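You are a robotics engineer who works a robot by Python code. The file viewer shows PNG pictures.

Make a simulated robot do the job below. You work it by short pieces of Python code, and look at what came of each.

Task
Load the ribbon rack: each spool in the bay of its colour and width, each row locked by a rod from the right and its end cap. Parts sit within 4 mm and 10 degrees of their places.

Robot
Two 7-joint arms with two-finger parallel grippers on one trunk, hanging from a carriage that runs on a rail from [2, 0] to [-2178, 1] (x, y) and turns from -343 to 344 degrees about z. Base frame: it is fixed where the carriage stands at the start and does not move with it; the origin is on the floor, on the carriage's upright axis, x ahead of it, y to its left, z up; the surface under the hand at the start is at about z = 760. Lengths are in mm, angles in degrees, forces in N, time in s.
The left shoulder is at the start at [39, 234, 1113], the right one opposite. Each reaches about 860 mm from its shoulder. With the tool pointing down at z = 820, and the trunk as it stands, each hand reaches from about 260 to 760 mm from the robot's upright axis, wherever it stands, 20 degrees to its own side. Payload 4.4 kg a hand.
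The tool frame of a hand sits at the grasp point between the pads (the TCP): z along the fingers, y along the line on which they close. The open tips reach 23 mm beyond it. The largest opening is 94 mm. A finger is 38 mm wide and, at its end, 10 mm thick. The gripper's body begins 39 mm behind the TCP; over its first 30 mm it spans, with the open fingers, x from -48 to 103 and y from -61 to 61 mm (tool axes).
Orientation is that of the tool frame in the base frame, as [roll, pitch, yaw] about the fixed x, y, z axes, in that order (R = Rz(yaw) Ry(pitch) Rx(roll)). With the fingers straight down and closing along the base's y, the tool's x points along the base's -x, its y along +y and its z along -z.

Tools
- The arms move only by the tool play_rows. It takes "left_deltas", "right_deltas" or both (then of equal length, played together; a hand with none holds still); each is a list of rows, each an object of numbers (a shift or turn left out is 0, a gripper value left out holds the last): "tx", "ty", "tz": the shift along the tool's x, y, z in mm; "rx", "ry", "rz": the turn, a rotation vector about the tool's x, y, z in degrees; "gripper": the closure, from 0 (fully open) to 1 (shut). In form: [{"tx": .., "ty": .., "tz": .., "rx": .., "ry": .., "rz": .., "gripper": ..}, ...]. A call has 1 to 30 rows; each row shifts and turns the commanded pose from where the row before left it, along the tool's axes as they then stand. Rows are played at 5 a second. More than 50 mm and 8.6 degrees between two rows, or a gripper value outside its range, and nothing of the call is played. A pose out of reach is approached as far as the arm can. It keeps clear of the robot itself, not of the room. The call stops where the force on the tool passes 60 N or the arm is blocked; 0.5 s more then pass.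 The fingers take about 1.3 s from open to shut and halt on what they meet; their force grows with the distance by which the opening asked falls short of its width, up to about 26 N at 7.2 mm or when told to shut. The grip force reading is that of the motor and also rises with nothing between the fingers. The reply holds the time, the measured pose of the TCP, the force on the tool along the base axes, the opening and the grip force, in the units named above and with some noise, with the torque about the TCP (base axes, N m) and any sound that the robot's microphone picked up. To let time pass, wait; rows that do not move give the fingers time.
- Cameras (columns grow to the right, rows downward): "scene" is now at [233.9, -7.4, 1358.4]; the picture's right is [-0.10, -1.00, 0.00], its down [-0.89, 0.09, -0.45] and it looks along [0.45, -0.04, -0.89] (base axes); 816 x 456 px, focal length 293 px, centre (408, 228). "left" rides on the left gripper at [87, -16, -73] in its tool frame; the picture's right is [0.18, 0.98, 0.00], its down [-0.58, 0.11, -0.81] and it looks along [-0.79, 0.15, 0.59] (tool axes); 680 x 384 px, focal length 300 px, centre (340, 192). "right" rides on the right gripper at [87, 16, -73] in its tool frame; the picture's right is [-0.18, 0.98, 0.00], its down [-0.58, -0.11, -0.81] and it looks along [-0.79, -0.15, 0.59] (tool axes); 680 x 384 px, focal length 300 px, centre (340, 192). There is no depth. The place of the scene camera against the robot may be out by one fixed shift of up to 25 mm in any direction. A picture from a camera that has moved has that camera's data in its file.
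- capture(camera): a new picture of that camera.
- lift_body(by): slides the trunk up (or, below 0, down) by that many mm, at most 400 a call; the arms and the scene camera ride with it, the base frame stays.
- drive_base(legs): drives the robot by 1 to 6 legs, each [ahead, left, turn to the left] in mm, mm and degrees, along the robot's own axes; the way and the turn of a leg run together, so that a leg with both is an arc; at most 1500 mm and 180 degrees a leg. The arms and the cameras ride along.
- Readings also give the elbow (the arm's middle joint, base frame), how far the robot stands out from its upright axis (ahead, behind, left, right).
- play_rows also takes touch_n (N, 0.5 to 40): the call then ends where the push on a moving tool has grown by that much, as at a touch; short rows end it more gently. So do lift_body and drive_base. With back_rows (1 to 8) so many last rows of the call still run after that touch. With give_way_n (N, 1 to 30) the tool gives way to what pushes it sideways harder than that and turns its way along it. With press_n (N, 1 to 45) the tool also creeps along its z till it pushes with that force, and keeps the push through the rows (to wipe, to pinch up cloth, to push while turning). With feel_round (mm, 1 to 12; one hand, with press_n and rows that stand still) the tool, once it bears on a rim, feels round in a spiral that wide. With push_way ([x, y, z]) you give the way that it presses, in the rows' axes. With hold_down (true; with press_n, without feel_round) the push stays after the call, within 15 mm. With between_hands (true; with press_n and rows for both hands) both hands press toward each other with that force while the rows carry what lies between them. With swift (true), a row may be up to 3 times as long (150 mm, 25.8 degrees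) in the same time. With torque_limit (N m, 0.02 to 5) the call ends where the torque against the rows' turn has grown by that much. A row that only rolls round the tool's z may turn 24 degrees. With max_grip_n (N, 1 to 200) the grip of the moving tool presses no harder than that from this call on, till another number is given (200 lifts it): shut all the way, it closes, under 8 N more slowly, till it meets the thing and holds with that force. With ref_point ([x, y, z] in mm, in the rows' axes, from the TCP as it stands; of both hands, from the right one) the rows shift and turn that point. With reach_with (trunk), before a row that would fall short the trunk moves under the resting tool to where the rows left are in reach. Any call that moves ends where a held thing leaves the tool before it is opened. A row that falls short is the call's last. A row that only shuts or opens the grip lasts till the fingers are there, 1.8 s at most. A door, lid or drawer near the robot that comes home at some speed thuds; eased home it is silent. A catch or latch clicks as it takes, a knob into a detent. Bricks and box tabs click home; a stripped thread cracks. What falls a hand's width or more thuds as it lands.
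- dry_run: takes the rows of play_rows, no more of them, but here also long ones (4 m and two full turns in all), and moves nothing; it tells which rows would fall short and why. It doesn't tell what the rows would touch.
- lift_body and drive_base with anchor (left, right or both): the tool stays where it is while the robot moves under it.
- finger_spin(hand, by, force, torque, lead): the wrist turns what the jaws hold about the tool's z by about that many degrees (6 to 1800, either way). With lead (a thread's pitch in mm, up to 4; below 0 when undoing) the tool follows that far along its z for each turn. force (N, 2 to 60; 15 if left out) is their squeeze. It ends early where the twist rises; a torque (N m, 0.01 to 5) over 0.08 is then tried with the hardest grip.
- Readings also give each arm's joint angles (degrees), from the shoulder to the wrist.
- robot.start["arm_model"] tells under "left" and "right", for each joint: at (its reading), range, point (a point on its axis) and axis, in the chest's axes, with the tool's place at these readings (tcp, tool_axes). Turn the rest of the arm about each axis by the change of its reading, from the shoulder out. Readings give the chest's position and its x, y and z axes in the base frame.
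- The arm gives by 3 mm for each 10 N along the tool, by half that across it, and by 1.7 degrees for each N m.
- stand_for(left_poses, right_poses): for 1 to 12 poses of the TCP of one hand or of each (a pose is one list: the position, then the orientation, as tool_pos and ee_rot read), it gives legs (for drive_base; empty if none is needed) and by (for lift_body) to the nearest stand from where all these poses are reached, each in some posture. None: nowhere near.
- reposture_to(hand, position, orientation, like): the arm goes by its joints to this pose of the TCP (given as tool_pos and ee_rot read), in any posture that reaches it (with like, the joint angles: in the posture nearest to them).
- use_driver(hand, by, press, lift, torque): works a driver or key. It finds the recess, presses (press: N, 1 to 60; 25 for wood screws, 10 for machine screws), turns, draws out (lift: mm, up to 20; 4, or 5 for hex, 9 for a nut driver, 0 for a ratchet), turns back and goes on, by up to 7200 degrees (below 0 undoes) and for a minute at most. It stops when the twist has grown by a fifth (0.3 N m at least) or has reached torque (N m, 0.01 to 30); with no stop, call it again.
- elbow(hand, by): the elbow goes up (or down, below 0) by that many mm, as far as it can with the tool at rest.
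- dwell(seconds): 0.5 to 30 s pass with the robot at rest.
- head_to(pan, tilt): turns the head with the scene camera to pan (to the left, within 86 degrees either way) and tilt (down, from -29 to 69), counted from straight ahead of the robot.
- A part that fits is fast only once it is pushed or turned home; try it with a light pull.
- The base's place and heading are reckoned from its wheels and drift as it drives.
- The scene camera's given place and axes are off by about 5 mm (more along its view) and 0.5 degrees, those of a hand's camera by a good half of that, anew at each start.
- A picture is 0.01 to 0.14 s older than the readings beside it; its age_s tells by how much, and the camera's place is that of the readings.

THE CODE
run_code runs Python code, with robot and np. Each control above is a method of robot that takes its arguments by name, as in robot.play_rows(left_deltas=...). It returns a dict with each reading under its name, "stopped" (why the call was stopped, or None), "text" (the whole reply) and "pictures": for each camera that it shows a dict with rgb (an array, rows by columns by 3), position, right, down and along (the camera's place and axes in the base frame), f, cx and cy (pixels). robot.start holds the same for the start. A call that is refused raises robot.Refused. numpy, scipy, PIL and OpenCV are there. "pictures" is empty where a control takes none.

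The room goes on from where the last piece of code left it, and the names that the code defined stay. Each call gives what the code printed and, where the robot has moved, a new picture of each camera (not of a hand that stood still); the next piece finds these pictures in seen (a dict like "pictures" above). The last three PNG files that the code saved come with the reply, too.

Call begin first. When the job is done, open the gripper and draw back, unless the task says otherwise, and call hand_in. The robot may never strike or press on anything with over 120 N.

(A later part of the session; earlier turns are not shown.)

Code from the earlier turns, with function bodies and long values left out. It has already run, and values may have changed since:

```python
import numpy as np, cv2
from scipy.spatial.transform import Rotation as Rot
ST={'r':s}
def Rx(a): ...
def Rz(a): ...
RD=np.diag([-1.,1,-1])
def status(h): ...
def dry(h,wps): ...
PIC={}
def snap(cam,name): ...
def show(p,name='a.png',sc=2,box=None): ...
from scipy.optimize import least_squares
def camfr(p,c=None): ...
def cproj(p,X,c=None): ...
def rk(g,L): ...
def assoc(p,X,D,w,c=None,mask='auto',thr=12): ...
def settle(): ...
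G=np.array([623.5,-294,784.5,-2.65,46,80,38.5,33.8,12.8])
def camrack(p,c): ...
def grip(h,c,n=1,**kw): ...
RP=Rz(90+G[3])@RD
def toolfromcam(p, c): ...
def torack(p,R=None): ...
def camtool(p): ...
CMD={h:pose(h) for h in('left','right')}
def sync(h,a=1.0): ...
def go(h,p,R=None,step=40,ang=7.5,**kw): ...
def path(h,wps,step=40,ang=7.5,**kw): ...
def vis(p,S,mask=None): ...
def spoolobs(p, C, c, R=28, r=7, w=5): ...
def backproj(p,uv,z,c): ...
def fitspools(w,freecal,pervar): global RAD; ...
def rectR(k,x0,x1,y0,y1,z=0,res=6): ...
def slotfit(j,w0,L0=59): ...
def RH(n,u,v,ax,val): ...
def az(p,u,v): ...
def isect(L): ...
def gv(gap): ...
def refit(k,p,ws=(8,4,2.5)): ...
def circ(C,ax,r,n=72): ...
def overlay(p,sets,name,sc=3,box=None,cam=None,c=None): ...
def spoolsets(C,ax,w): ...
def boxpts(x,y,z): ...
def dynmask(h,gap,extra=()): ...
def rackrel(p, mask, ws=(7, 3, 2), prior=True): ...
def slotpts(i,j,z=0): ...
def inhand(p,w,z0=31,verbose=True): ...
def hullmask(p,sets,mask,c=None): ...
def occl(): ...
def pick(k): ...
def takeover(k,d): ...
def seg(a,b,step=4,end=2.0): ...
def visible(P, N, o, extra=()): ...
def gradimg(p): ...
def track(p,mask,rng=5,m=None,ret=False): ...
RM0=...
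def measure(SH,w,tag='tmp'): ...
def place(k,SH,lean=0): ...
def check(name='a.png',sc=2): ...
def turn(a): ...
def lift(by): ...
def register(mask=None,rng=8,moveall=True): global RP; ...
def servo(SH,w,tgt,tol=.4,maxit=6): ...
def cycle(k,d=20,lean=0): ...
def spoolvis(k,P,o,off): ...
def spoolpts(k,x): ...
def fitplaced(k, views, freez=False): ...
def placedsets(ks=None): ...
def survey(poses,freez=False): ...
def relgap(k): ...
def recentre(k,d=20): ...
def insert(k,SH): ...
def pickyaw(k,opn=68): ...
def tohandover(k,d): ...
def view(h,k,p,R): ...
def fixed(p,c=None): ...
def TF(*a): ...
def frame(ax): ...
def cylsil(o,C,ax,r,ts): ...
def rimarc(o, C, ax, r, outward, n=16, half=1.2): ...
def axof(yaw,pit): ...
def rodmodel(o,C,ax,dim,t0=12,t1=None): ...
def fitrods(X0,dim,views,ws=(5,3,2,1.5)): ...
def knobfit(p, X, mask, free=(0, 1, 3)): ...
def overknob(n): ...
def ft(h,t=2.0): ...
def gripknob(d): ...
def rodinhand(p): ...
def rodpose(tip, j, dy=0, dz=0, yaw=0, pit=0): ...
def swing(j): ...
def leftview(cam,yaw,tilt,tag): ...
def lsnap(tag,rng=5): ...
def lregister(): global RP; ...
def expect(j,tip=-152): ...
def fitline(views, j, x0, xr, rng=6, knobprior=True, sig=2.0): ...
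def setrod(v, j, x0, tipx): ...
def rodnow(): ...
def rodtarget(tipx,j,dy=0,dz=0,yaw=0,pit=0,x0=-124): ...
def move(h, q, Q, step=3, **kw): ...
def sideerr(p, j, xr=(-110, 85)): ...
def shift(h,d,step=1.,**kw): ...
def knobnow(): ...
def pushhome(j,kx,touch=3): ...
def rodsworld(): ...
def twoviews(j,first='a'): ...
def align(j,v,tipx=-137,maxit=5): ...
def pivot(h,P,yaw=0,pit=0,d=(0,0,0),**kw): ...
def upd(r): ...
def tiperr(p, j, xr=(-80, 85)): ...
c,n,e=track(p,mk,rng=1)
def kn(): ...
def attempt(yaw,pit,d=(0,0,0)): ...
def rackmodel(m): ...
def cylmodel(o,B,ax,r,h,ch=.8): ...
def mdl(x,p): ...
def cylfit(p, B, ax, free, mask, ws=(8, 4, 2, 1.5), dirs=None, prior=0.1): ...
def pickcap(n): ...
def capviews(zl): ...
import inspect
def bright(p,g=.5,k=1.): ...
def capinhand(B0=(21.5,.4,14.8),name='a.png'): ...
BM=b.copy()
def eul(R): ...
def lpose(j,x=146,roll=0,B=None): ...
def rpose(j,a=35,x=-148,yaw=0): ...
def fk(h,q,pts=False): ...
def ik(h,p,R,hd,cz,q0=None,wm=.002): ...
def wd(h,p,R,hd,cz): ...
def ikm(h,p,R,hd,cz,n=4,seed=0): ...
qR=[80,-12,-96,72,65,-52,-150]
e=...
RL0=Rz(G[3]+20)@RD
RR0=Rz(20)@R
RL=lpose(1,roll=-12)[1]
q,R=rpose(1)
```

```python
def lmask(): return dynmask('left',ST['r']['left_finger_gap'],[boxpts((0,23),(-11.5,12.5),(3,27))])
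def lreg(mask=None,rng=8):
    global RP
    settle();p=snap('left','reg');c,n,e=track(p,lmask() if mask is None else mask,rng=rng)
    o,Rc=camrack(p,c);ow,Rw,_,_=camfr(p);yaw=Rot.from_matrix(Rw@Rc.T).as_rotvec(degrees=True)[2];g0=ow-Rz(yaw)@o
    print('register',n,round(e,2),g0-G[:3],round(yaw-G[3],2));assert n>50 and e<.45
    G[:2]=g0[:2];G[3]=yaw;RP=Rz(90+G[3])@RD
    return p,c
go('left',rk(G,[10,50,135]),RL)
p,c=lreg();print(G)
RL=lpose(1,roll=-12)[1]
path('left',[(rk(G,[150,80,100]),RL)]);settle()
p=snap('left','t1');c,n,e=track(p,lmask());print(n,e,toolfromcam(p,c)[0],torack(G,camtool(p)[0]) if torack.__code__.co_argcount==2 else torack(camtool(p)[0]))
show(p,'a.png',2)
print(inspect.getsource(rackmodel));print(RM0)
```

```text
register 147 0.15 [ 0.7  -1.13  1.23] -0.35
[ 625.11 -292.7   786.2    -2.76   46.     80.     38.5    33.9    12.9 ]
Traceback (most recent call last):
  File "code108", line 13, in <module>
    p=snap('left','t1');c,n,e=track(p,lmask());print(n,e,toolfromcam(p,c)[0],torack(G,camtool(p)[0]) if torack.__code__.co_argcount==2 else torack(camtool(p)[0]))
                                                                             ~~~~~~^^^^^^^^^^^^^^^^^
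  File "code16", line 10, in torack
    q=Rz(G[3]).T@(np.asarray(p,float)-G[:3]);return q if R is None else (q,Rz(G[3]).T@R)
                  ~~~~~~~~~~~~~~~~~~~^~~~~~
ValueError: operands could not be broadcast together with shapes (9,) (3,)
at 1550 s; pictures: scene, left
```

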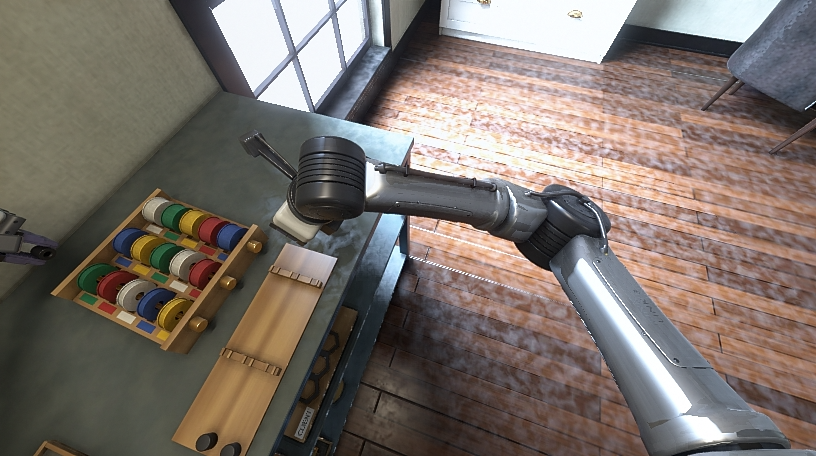

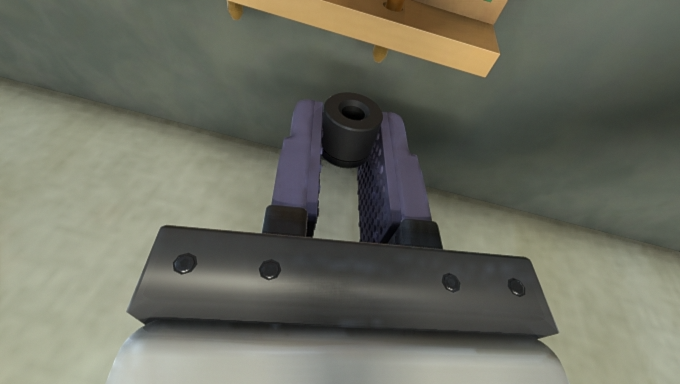

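```python
def rodpts(j,tip=146,y=0,z=13.2):
    ax=Rz(G[3])@[1.,0,0]
    return [circ(rk(G,[tip,80*j+y,z]),ax,2,16),circ(rk(G,[tip-4,80*j+y,z]),ax,4,24)]
def wallpts():
    ys=np.arange(-118,132.1,5);return [rk(G,np.c_[np.full(len(ys),x),ys,np.full(len(ys),z)]) for x,z in((130,29.4),(118,29.4),(118,0))]+[rk(G,np.array([[x,132,29.4] for x in range(118,131,2)],float))]
overlay(PIC['t1'],rodpts(1)+wallpts(),'a.png',4,(260,0,520,180))
q,R=lpose(1,160,-12)
path('left',[(q+[0,0,70],R),(q+[0,0,35],R)]);settle();p=snap('left','t2');overlay(p,rodpts(1)+wallpts(),'b.png',4,(260,0,520,180))
r=move('left',q,R,step=3,touch_n=2.5);print(r['stopped']);settle();p=snap('left','t3');overlay(p,rodpts(1)+wallpts(),'c.png',4,(260,0,520,180))
tp,tR=camtool(p);print(torack(tp+tR@BM));status('left')
```

```text
None
[160.6   78.1   15.11]
left pos [810.2, -219.7, 815.3] rot [-167.9, -0.2, 177.3] F [0.1, 0.2, 0.0] T [0.04, 0.0, 0.02] gap 20.7 gf 25.9 
   q [66.1, 49.4, -54.2, 47.4, 75.7, -83.3, 45.9] elb [575.1, 41.2, 976.3] t 1554.4
at 1554 s; pictures: scene, left, a.png, b.png, c.png
```

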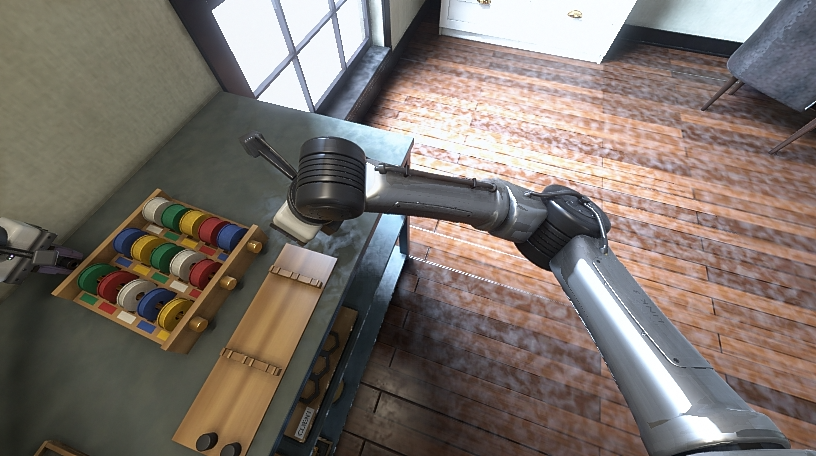

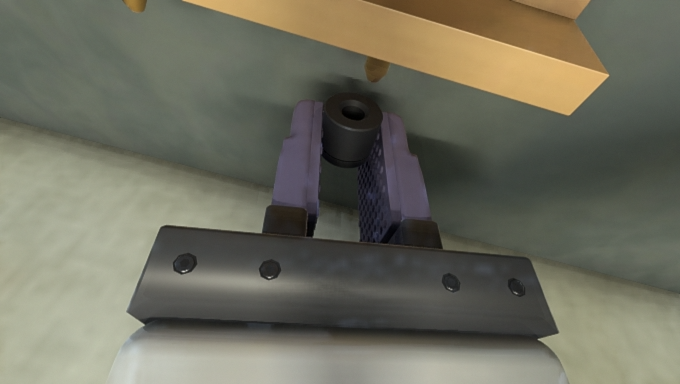

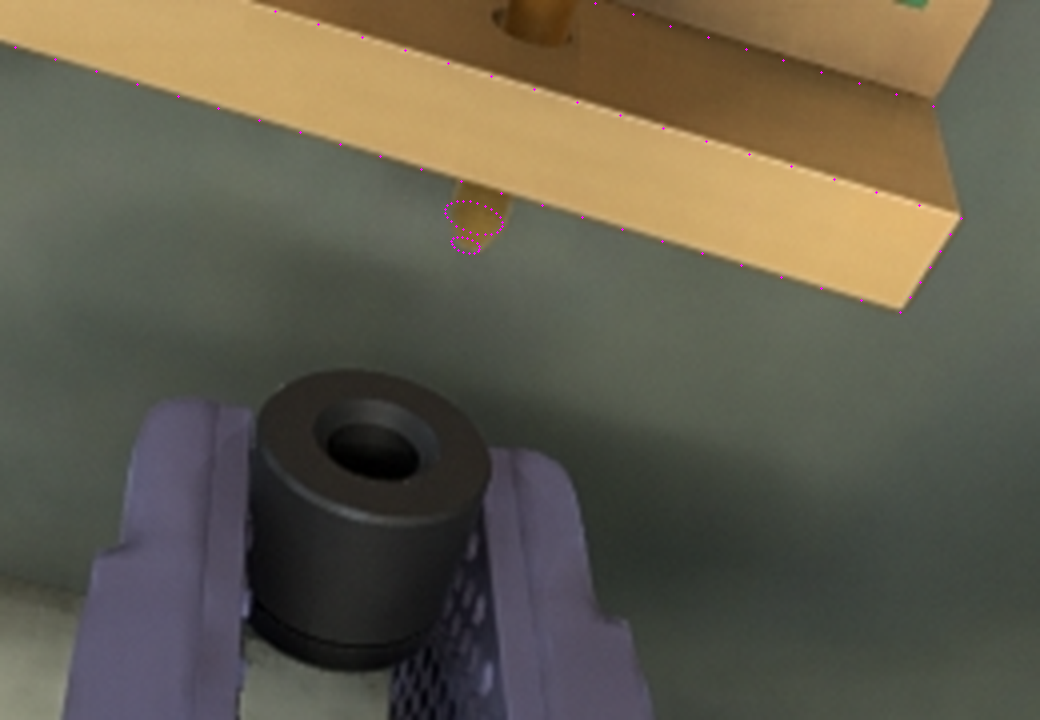

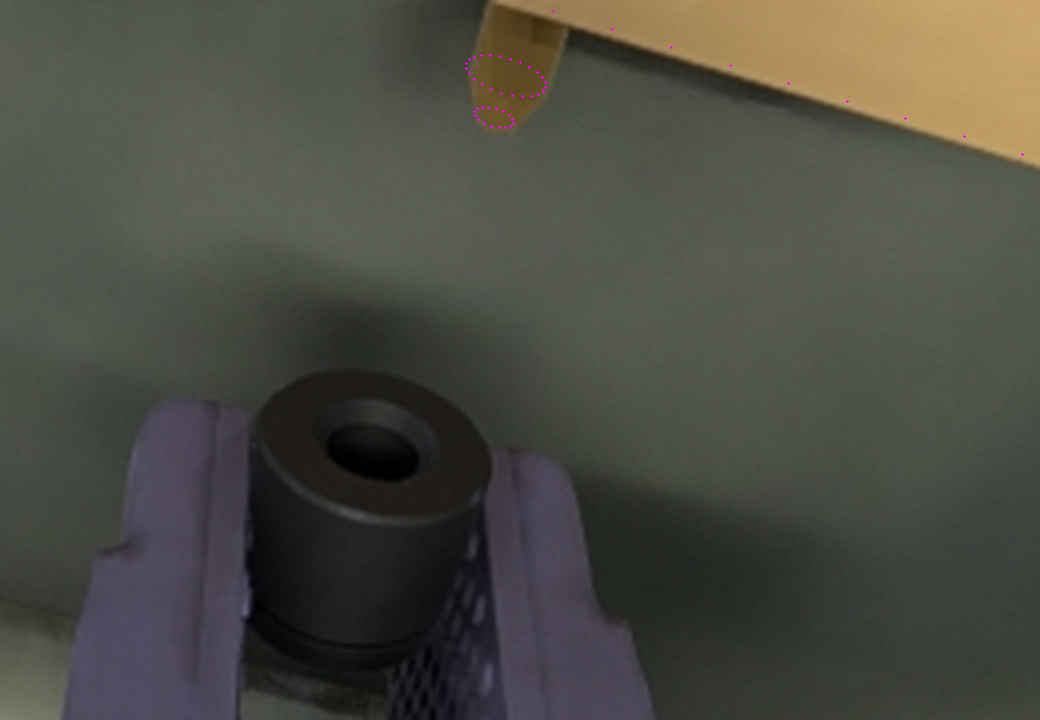

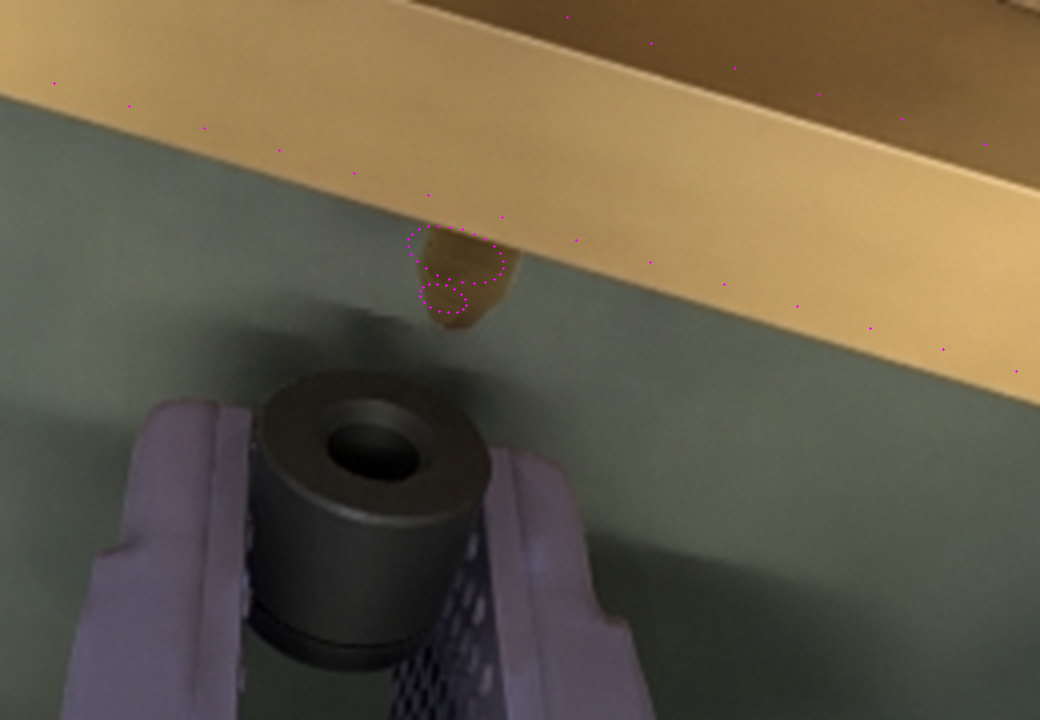

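```python
print(RM0)
for nm in('t1','t2','t3'):
    p=PIC[nm];c,n,e=track(p,lmask());q,Q=toolfromcam(p,c);tp,tR=camtool(p)
    print(nm,n,round(e,2),'mouth vis',q+Q@BM,'kin',torack(tp+tR@BM),'rot',Rot.from_matrix(Q@(Rx(-12)@RD).T).as_rotvec(degrees=True))
P,D,N=rackmodel(RM0)
overlay(p,[rk(G,P)]+rodpts(1)+rodpts(0),'a.png',2,c=c)
```

```text
[  -0.52   29.4   117.99  130.08 -118.08  132.05   13.83    4.61]
t1 45 0.07 mouth vis [129.79  76.14  83.24] kin [129.85  76.33  82.31] rot [-0.07  0.19 -0.01]
t2 0 9.0 mouth vis [161.4   78.03  48.08] kin [161.41  78.03  48.08] rot [-0.14  0.1   0.05]
t3 27 0.05 mouth vis [159.36  77.03  14.41] kin [160.6   78.1   15.11] rot [-0.06  0.16  0.01]
at 1554 s; pictures: a.png
```

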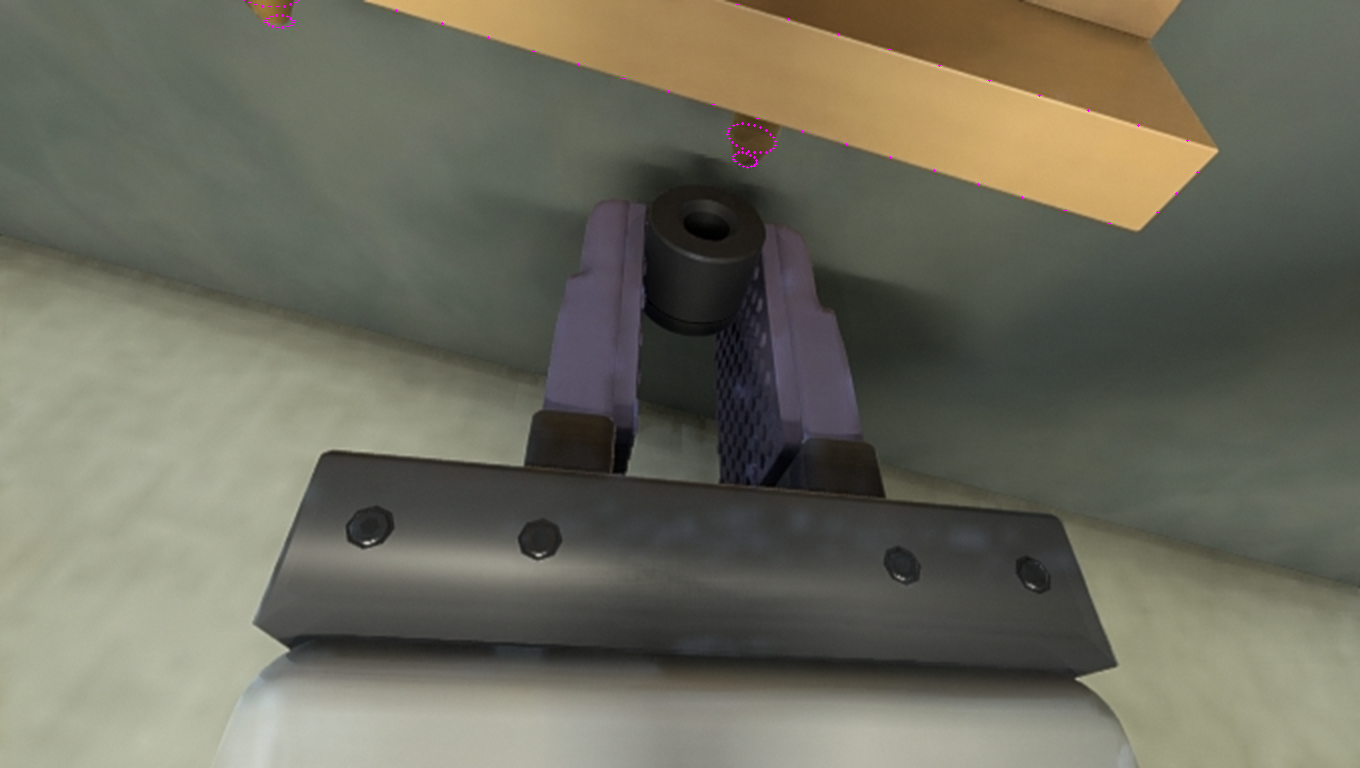

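```python
grip('right',1,max_grip_n=20)
q,R=rpose(1);ex=Rz(G[3])@np.array([1.,0,0])
path('right',[(q-12*ex+[0,0,90],R),(q-12*ex+[0,0,40],R)]);settle()
def rmask(): return dynmask('right',0)
p=snap('right','k1');c,n,e=track(p,rmask());qq,Q=toolfromcam(p,c);tp,tR=camtool(p);CO=np.array([17.,0,21.])
print(n,e,'corner vis',qq+Q@CO,'kin',torack(tp+tR@CO))
def knobpts(j,x=-148,z=13.2): return [circ(rk(G,[x+1,80*j,z]),ex,11,36),circ(rk(G,[x+18,80*j,z]),ex,11,36)]
overlay(p,[rk(G,rackmodel(RM0)[0])]+knobpts(1),'a.png',2,c=c)
r=move('right',q-12*ex,R,step=3,touch_n=2.5);print(r['stopped']);settle()
p=snap('right','k2');c,n,e=track(p,rmask());qq,Q=toolfromcam(p,c);tp,tR=camtool(p)
print(n,e,'corner vis',qq+Q@CO,'kin',torack(tp+tR@CO))
overlay(p,[rk(G,rackmodel(RM0)[0])]+knobpts(1),'b.png',2,c=c);status('right')
```

```text
26 0.11666646203032147 corner vis [-159.16   78.65   55.77] kin [-160.24   80.44   53.43]
None
0 9.0 corner vis [-161.83   79.48   12.83] kin [-161.83   79.48   12.83]
right pos [441.6, -203.8, 807.1] rot [-179.9, -35.3, -2.8] F [-1.0, -0.3, -0.5] T [0.03, -0.02, 0.03] gap 0.1 gf 6.5 
   q [61.1, -9.2, -82.6, 90.5, 37.8, -74.5, -137.6] elb [81.8, -381.2, 888.9] t 1562.9
at 1563 s; pictures: scene, right, a.png, b.png
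```

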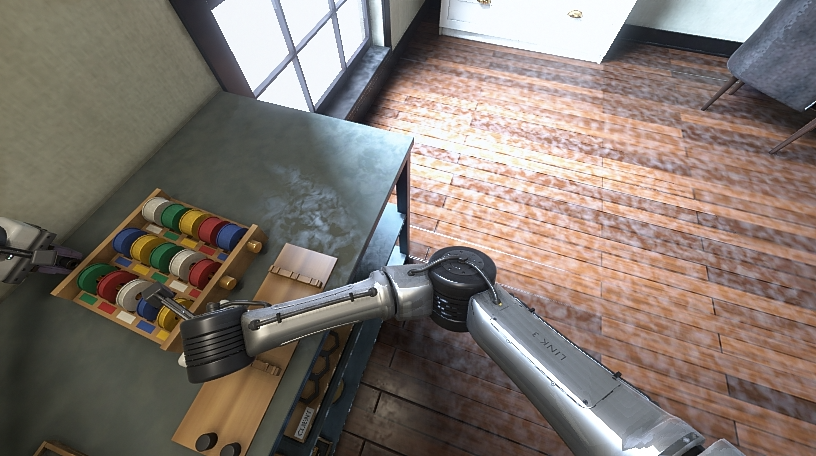

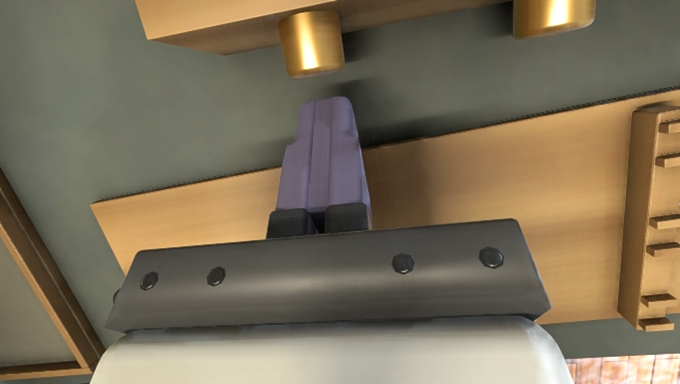

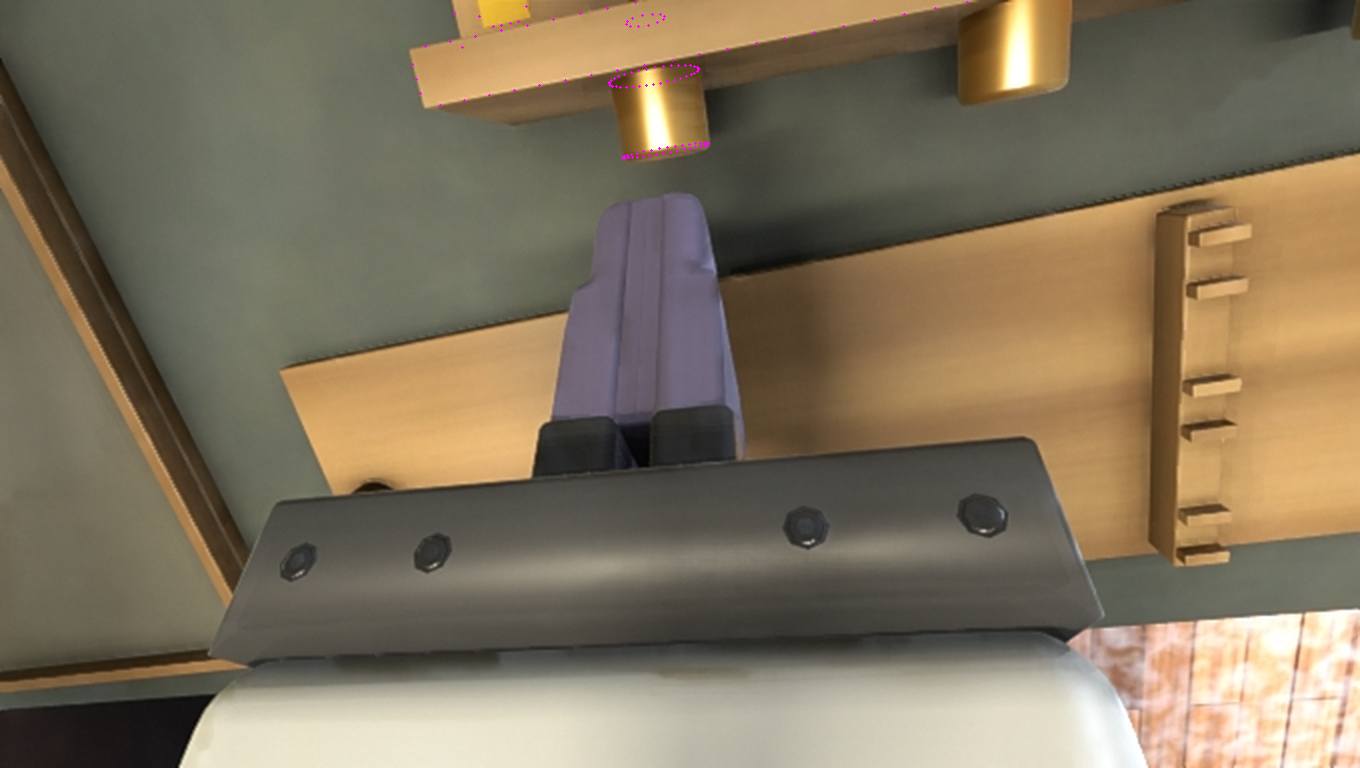

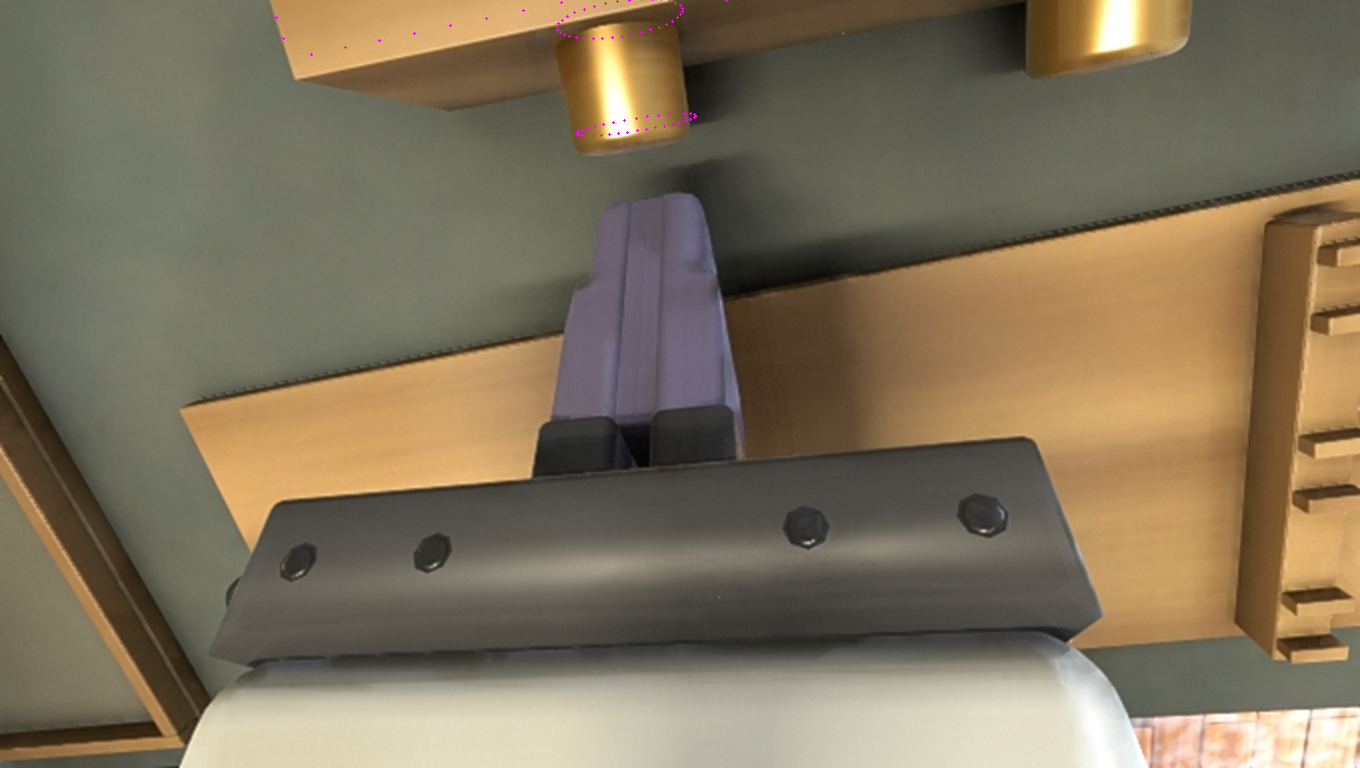

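```python
shift('right',[4,1.5,0],step=2,touch_n=2)
r=shift('right',[11,0,0],step=.6,touch_n=1.5);print(r['stopped']);print(ft('right',2))
p=snap('right','k3');show(p,'b.png',4,(220,0,440,180))
def aim(j,name='a.png',B=None,verbose=True):
    B=BM if B is None else B
    p=snap('left','aim');c,n,e=track(p,lmask());q,Q=toolfromcam(p,c);m=q+Q@B
    o=camfr(p,c)[0];ax=Rz(G[3])@np.array([1.,0,0]);y=0;nn=0
    # rod silhouette just beyond the wall's top edge
    orr=torack(o);x0=130+(29.4-13.2)*(130-orr[0])/(orr[2]-29.4)+1.;ts=np.linspace(x0,max(x0+.5,142),5)
    for w in(4,2,1.5):
        P,D=cylsil(o,rk(G,[0,80*j+y,13.2]),ax,4.,ts);mm,nr,ok=assoc(p,P,D,w,c,None,thr=4)
        if ok.sum()<4: break
        f=least_squares(lambda v:((cproj(p,cylsil(o,rk(G,[0,80*j+v[0],13.2]),ax,4.,ts)[0],c)-mm)*nr).sum(1)[ok],[y],loss='soft_l1',f_scale=.4);y=f.x[0];nn=ok.sum()
    d=m-[146,80*j+y,13.2];tp,tR=camtool(p)
    if verbose: print('n',n,round(e,2),'rod y',round(y,2),nn,'mouth-tip',d,'kin',torack(tp+tR@B)-[146,80*j,13.2],'ang',Rot.from_matrix(Q@(Rx(ROLL)@RD).T).as_rotvec(degrees=True))
    overlay(bright(p,.7),rodpts(j,y=y)+[P],name,6,(300,30,440,180),c=c)
    return d
ROLL=-12
d=aim(1)
```

```text
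STOPPED: stopped in row 9 (right hand): the force on the tool changed by as much as was asked; the 
stopped in row 9 (right hand): the force on the tool changed by as much as was asked; the commanded pose now lies on the row's line, as far along as the tool got
(array([-0.8,  1.2, -0.5]), array([-0.01, -0.02,  0.03]))
n 27 0.04 rod y -0.03 10 mouth-tip [13.41 -2.94  1.27] kin [14.6  -1.91  2.01] ang [-0.06  0.16  0.02]
at 1568 s; pictures: scene, right, b.png, a.png
```

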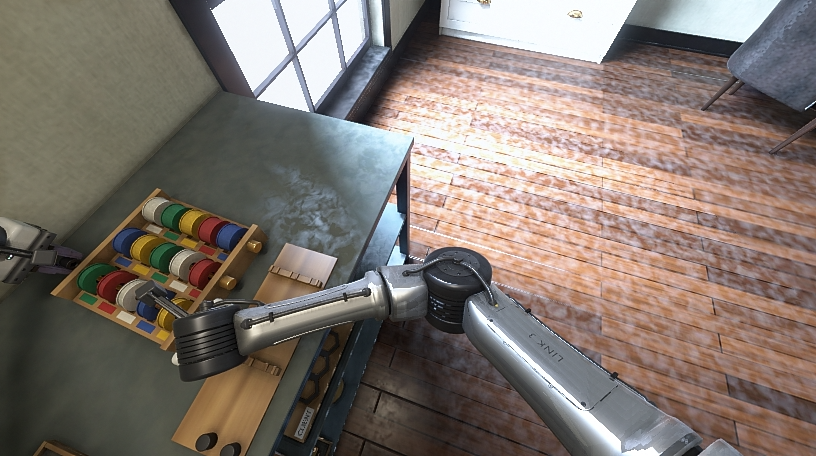

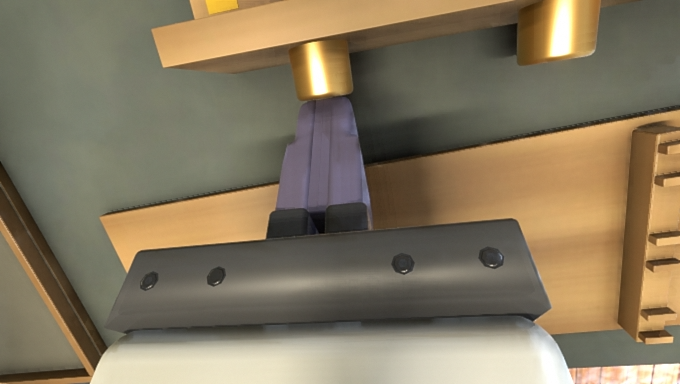

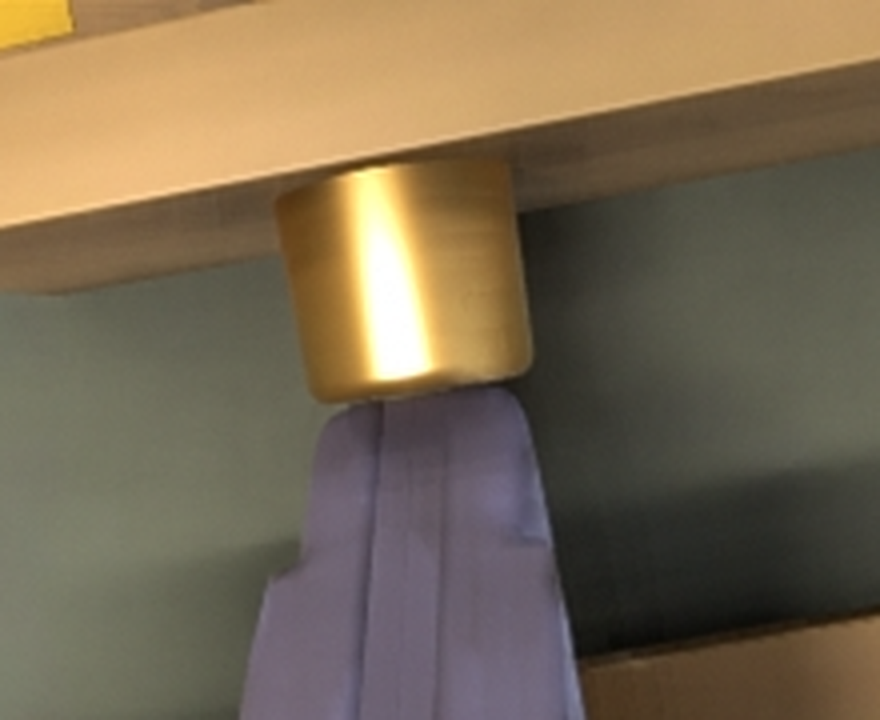

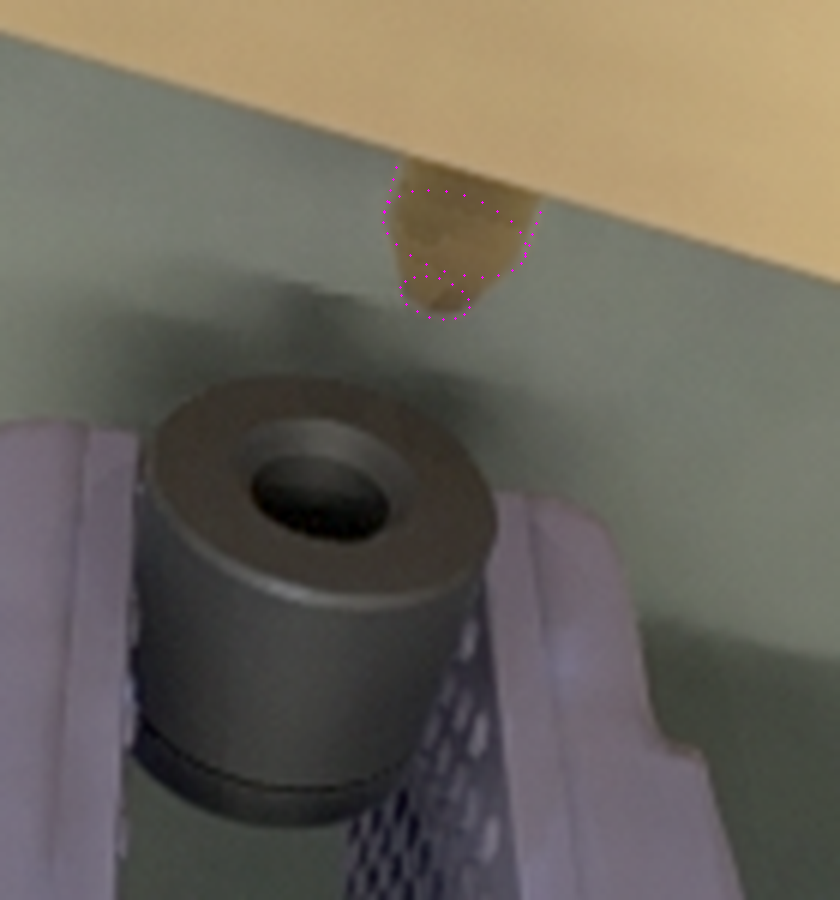

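```python
shift('left',[-6,-d[1],.4-d[2]],step=2,touch_n=2);settle();d=aim(1)
shift('left',[2.5-d[0],-.8*d[1],.8*(.4-d[2])],step=1.5,touch_n=2);settle();d=aim(1)
F0=ft('left',2);print(F0)
```

```text
n 40 0.08 rod y -0.13 10 mouth-tip [7.76 0.17 0.18] kin [ 8.97  1.18 -0.92] ang [-0.09  0.24  0.01]
n 52 0.2 rod y 0.75 10 mouth-tip [ 2.56 -0.13 -0.33] kin [ 2.59  1.01 -0.63] ang [-0.18  0.04 -0.05]
(array([ 0.2, -0.7, -0.4]), array([-0.03,  0.02, -0.01]))
at 1574 s; pictures: scene, left, a.png
```

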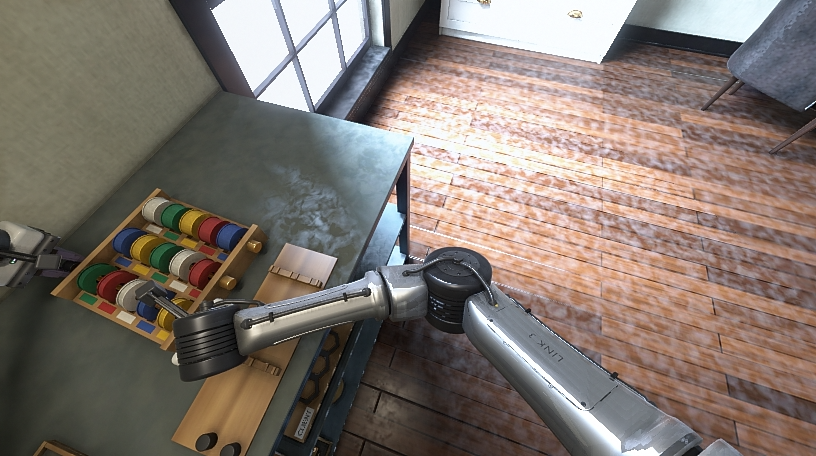

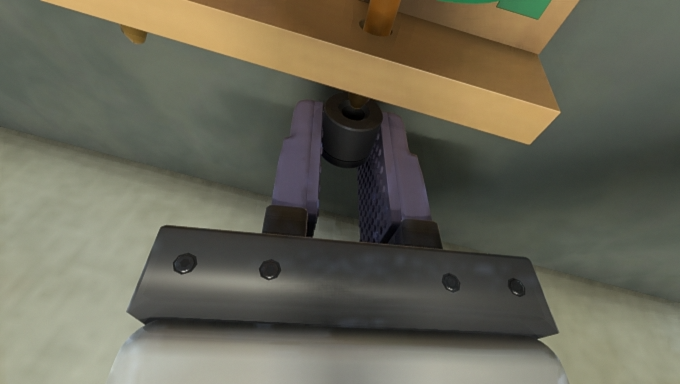

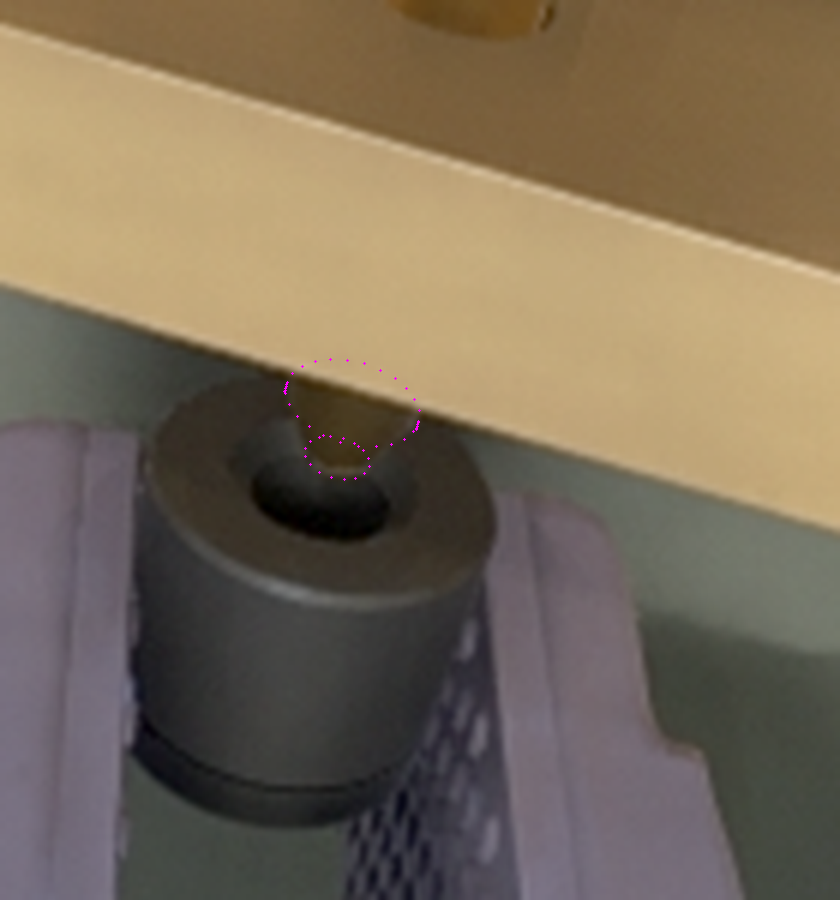

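```python
def both(t=1.5):
    r=upd(robot.dwell(seconds=t));A=Rz(G[3]).T
    fl=A@np.array(r['left_force']);fr=A@np.array(r['right_force'])
    print('FL',np.round(fl,1),'TL',r['left_ft_torque'],'FR',np.round(fr,1),'gap',r['left_finger_gap']);return fl,fr
def mouth(j,name='a.png'):
    p=snap('left','mo');c,n,e=track(p,lmask());q,Q=toolfromcam(p,c);m=q+Q@BM;tp,tR=camtool(p)
    print('  mouth vis',m-[0,80*j,13.2],n,round(e,2),'kin',torack(tp+tR@BM)-[0,80*j,13.2],'cmd',torack(CMD['left'][0]+CMD['left'][1]@BM)-[0,80*j,13.2])
    if name: show(bright(p,.7),name,6,(300,30,440,180))
    return m
shift('left',[-2,0,.5],step=1,touch_n=2.5)
for k in range(4):
    r=shift('left',[-3,0,0],step=.5,touch_n=2.5);fl,fr=both();mouth(1)
    if r['stopped'] or np.linalg.norm(fl)>3: break
```

```text
FL [ 0.3 -0.2  0. ] TL [-0.01, 0.0, -0.02] FR [-0.6  0.2  0.5] gap 20.7
  mouth vis [143.81   0.91   0.16] 53 0.13 kin [144.56   0.03   1.33] cmd [143.74   2.81  -0.1 ]
FL [ 0.7 -1.3  0.9] TL [0.02, 0.02, 0.02] FR [0.4 0.2 0.8] gap 20.7
  mouth vis [140.73   0.95  -0.07] 58 0.09 kin [141.68   1.55   1.6 ] cmd [140.74   2.81  -0.1 ]
FL [-1.1  0.  -0.9] TL [0.0, 0.02, 0.03] FR [0.4 0.3 0. ] gap 20.7
  mouth vis [137.08   0.7    0.13] 57 0.08 kin [137.92   0.49   0.96] cmd [137.74   2.81  -0.1 ]
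FL [-0.4 -0.2  0.1] TL [-0.06, -0.01, 0.03] FR [-0.7 -0.5 -0.1] gap 20.7
  mouth vis [134.19   0.63  -0.29] 54 0.1 kin [134.99   0.26   1.62] cmd [134.74   2.81  -0.1 ]
at 1587 s; pictures: scene, left, a.png
```

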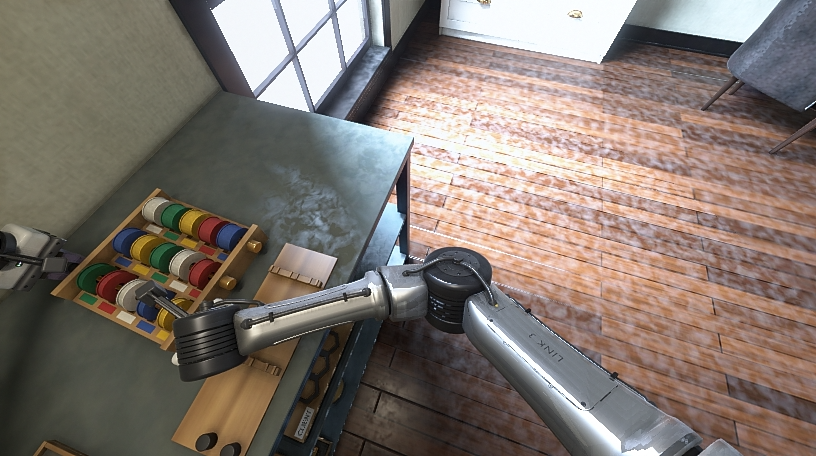

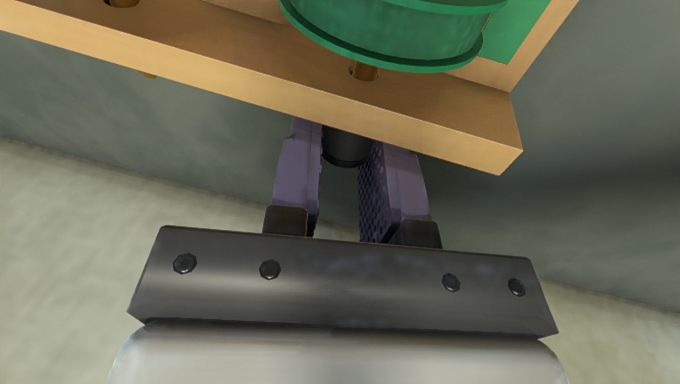

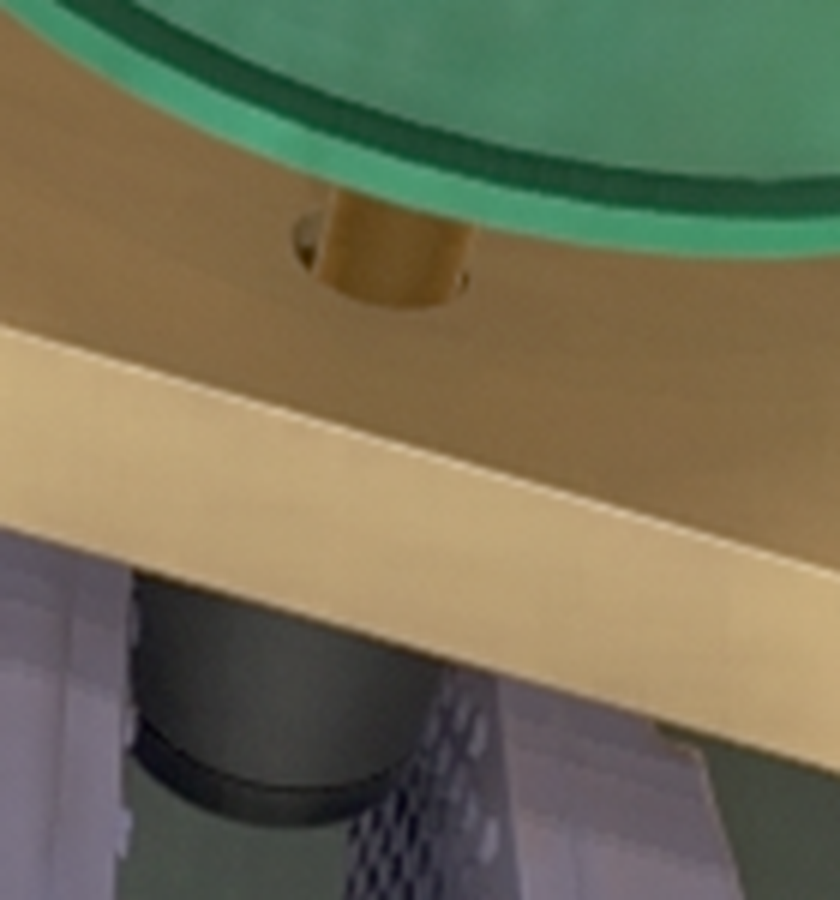

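```python
def both(t=1.5):
    r=upd(robot.dwell(seconds=t));A=Rz(G[3]).T
    fl=A@np.array(r['left_mean force']);fr=A@np.array(r['right_mean force'])
    print('FL',np.round(fl,1),'TL',r['left_ft_torque'],'FR',np.round(fr,1),'gap',r['left_finger_gap']);return fl,fr
shift('left',[0,-.6,.2],step=1)
for k in range(5):
    r=shift('left',[-1.2,0,0],step=.3,touch_n=3);fl,fr=both();mouth(1)
    if r['stopped'] or np.linalg.norm(fl)>3: break
print(r['text'][-600:])
p=snap('right','k3');show(p,'b.png',4,(220,0,440,180))
```

```text
FL [ 0.1 -0.1 -0.3] TL [0.01, -0.02, -0.02] FR [ 0.1 -0.1  0.1] gap 20.7
  mouth vis [133.19   0.31   0.4 ] 54 0.09 kin [134.13   2.6    1.62] cmd [133.54   2.21   0.1 ]
  NEW heard snap
  TEXT: ['heard: snap']
FL [0.5 0.3 0.1] TL [0.01, 0.07, 0.01] FR [-0.8  0.1 -0.1] gap 20.7
  mouth vis [131.75   0.02   0.52] 60 0.09 kin [132.13  -0.05   1.92] cmd [132.34   2.21   0.1 ]
FL [0.5 0.2 0.1] TL [0.03, 0.05, -0.06] FR [-0.7 -0.2 -0.2] gap 20.7
  mouth vis [131.76   0.     0.47] 59 0.1 kin [132.07  -0.14   1.85] cmd [131.14   2.21   0.1 ]
STOPPED: stopped in row 2 (left hand): the force on the tool changed by as much as was asked; the c
FL [ 1.2  0.  -0.1] TL [-0.01, 0.09, -0.02] FR [-1.6  0.   0.2] gap 20.7
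  mouth vis [131.53   0.43   0.73] 59 0.08 kin [131.86   0.39   2.06] cmd [131.01   2.21   0.1 ]
6.5
right_joint angles: [61.5, -10.4, -82.5, 88.4, 38.1, -73.9, -138.1]
right_elbow: [84.9, -373.7, 893.7]
left joints allow a turn about the tool's z of: [220.0, -120.0]
trunk travel left (down, up): [-201.0, 569.0]
robot x, y, heading: [-0.7, 3.9, -55.9]
stands out: [663.0, 94.0, 614.0, 301.0]
chest position: [-1.2, 0.0, 1064.1]
chest axes: [[0.5574, -0.8302, 0.0], [0.8302, 0.5574, 0.0], [0.0, 0.0, 1.0]]
head pan, tilt: [-15.1, 60.0]
stopped in row 2 (left hand): the force on the tool changed by as much as was asked; the commanded pose now lies on the row's line, as far along as the tool got
at 1597 s; pictures: scene, a.png, b.png
```

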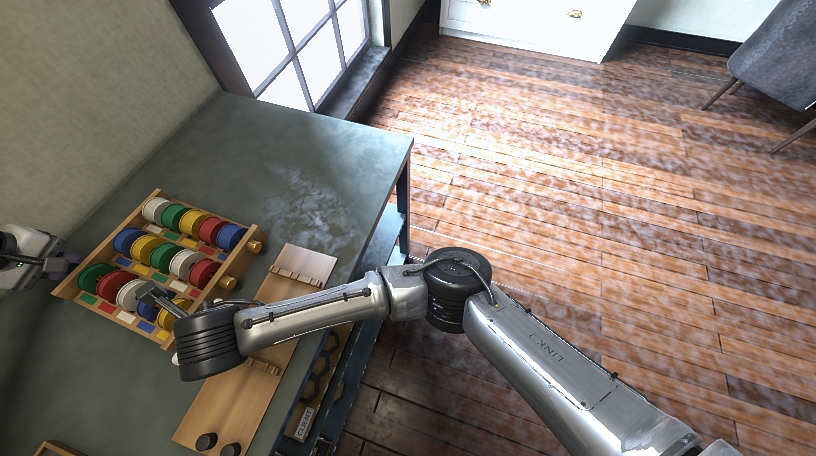

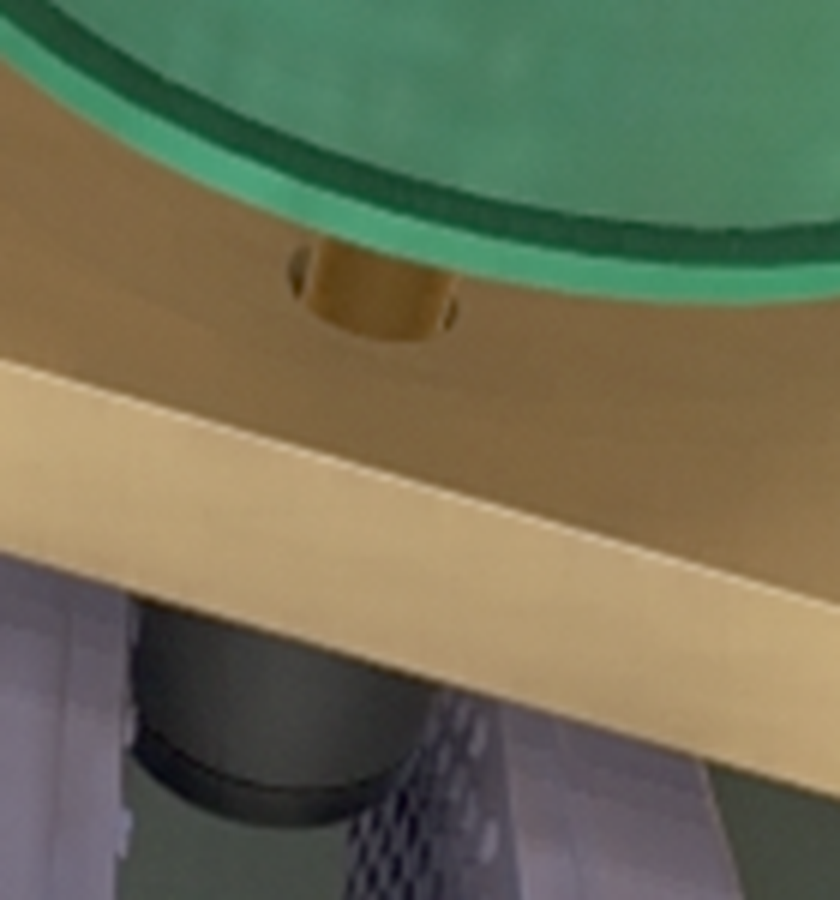

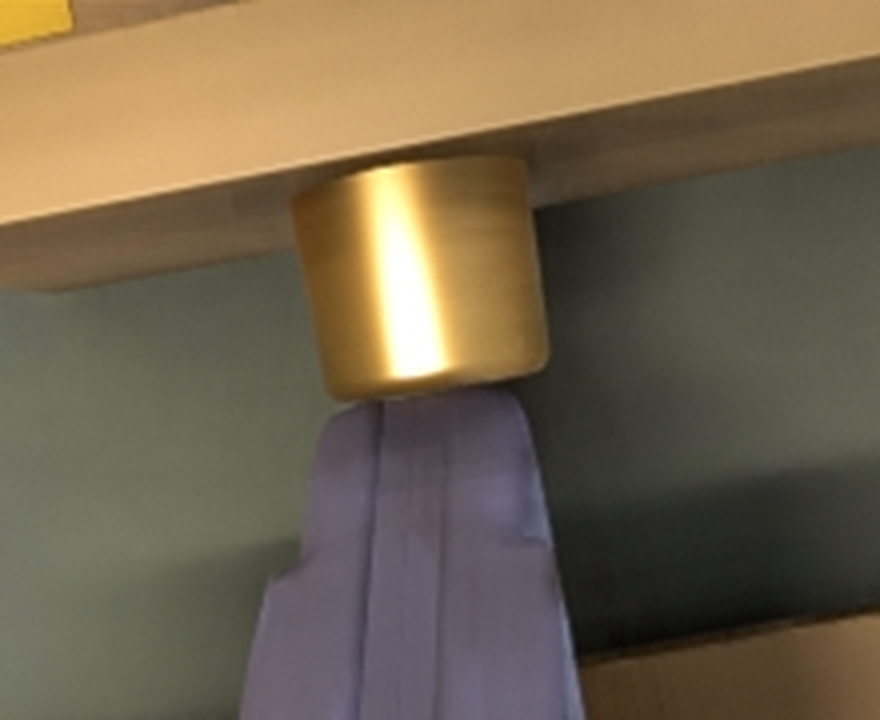

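```python
r=shift('left',[-2.5,0,0],step=.3,touch_n=6);fl,fr=both();mouth(1,None)
shift('left',[1.2,0,0],step=.4);both();mouth(1,None)
shift('right',[-5,0,0],step=1.5);both();mouth(1,None)
for k in range(5):
    r=shift('left',[1.0,0,0],step=.25,touch_n=2.5);fl,fr=both();m=mouth(1,None)
    if r['stopped'] or fl[0]<-2: break
p=snap('right','k3');show(p,'b.png',4,(220,0,440,180))
```

```text
STOPPED: stopped in row 9 (left hand): the force on the tool changed by as much as was asked; the c
FL [ 0.5  0.3 -0.2] TL [-0.01, 0.04, -0.01] FR [-0.5 -0.1 -0. ] gap 20.7
  mouth vis [131.01   0.57   0.56] 57 0.08 kin [131.26   0.05   1.84] cmd [131.01   2.21   0.1 ]
FL [-2.1  0.2 -1. ] TL [-0.01, 0.04, -0.02] FR [0.1 0.1 0. ] gap 20.7
  mouth vis [131.81   0.93   0.54] 57 0.09 kin [132.81   2.19   1.41] cmd [132.21   2.21   0.1 ]
FL [-2.1 -0.1 -1.1] TL [0.01, 0.05, -0.01] FR [ 0.1 -0.1 -0.1] gap 20.7
  mouth vis [131.81   0.89   0.54] 57 0.09 kin [132.83   2.09   1.41] cmd [132.21   2.21   0.1 ]
STOPPED: stopped in row 3 (left hand): the force on the tool changed by as much as was asked; the c
FL [-2.1  0.2 -0.5] TL [0.01, -0.01, -0.03] FR [-0.   0.  -0.1] gap 20.7
  mouth vis [131.79   0.37   0.58] 57 0.08 kin [132.82   1.64   1.39] cmd [132.21   2.21   0.1 ]
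at 1610 s; pictures: scene, right, b.png
```

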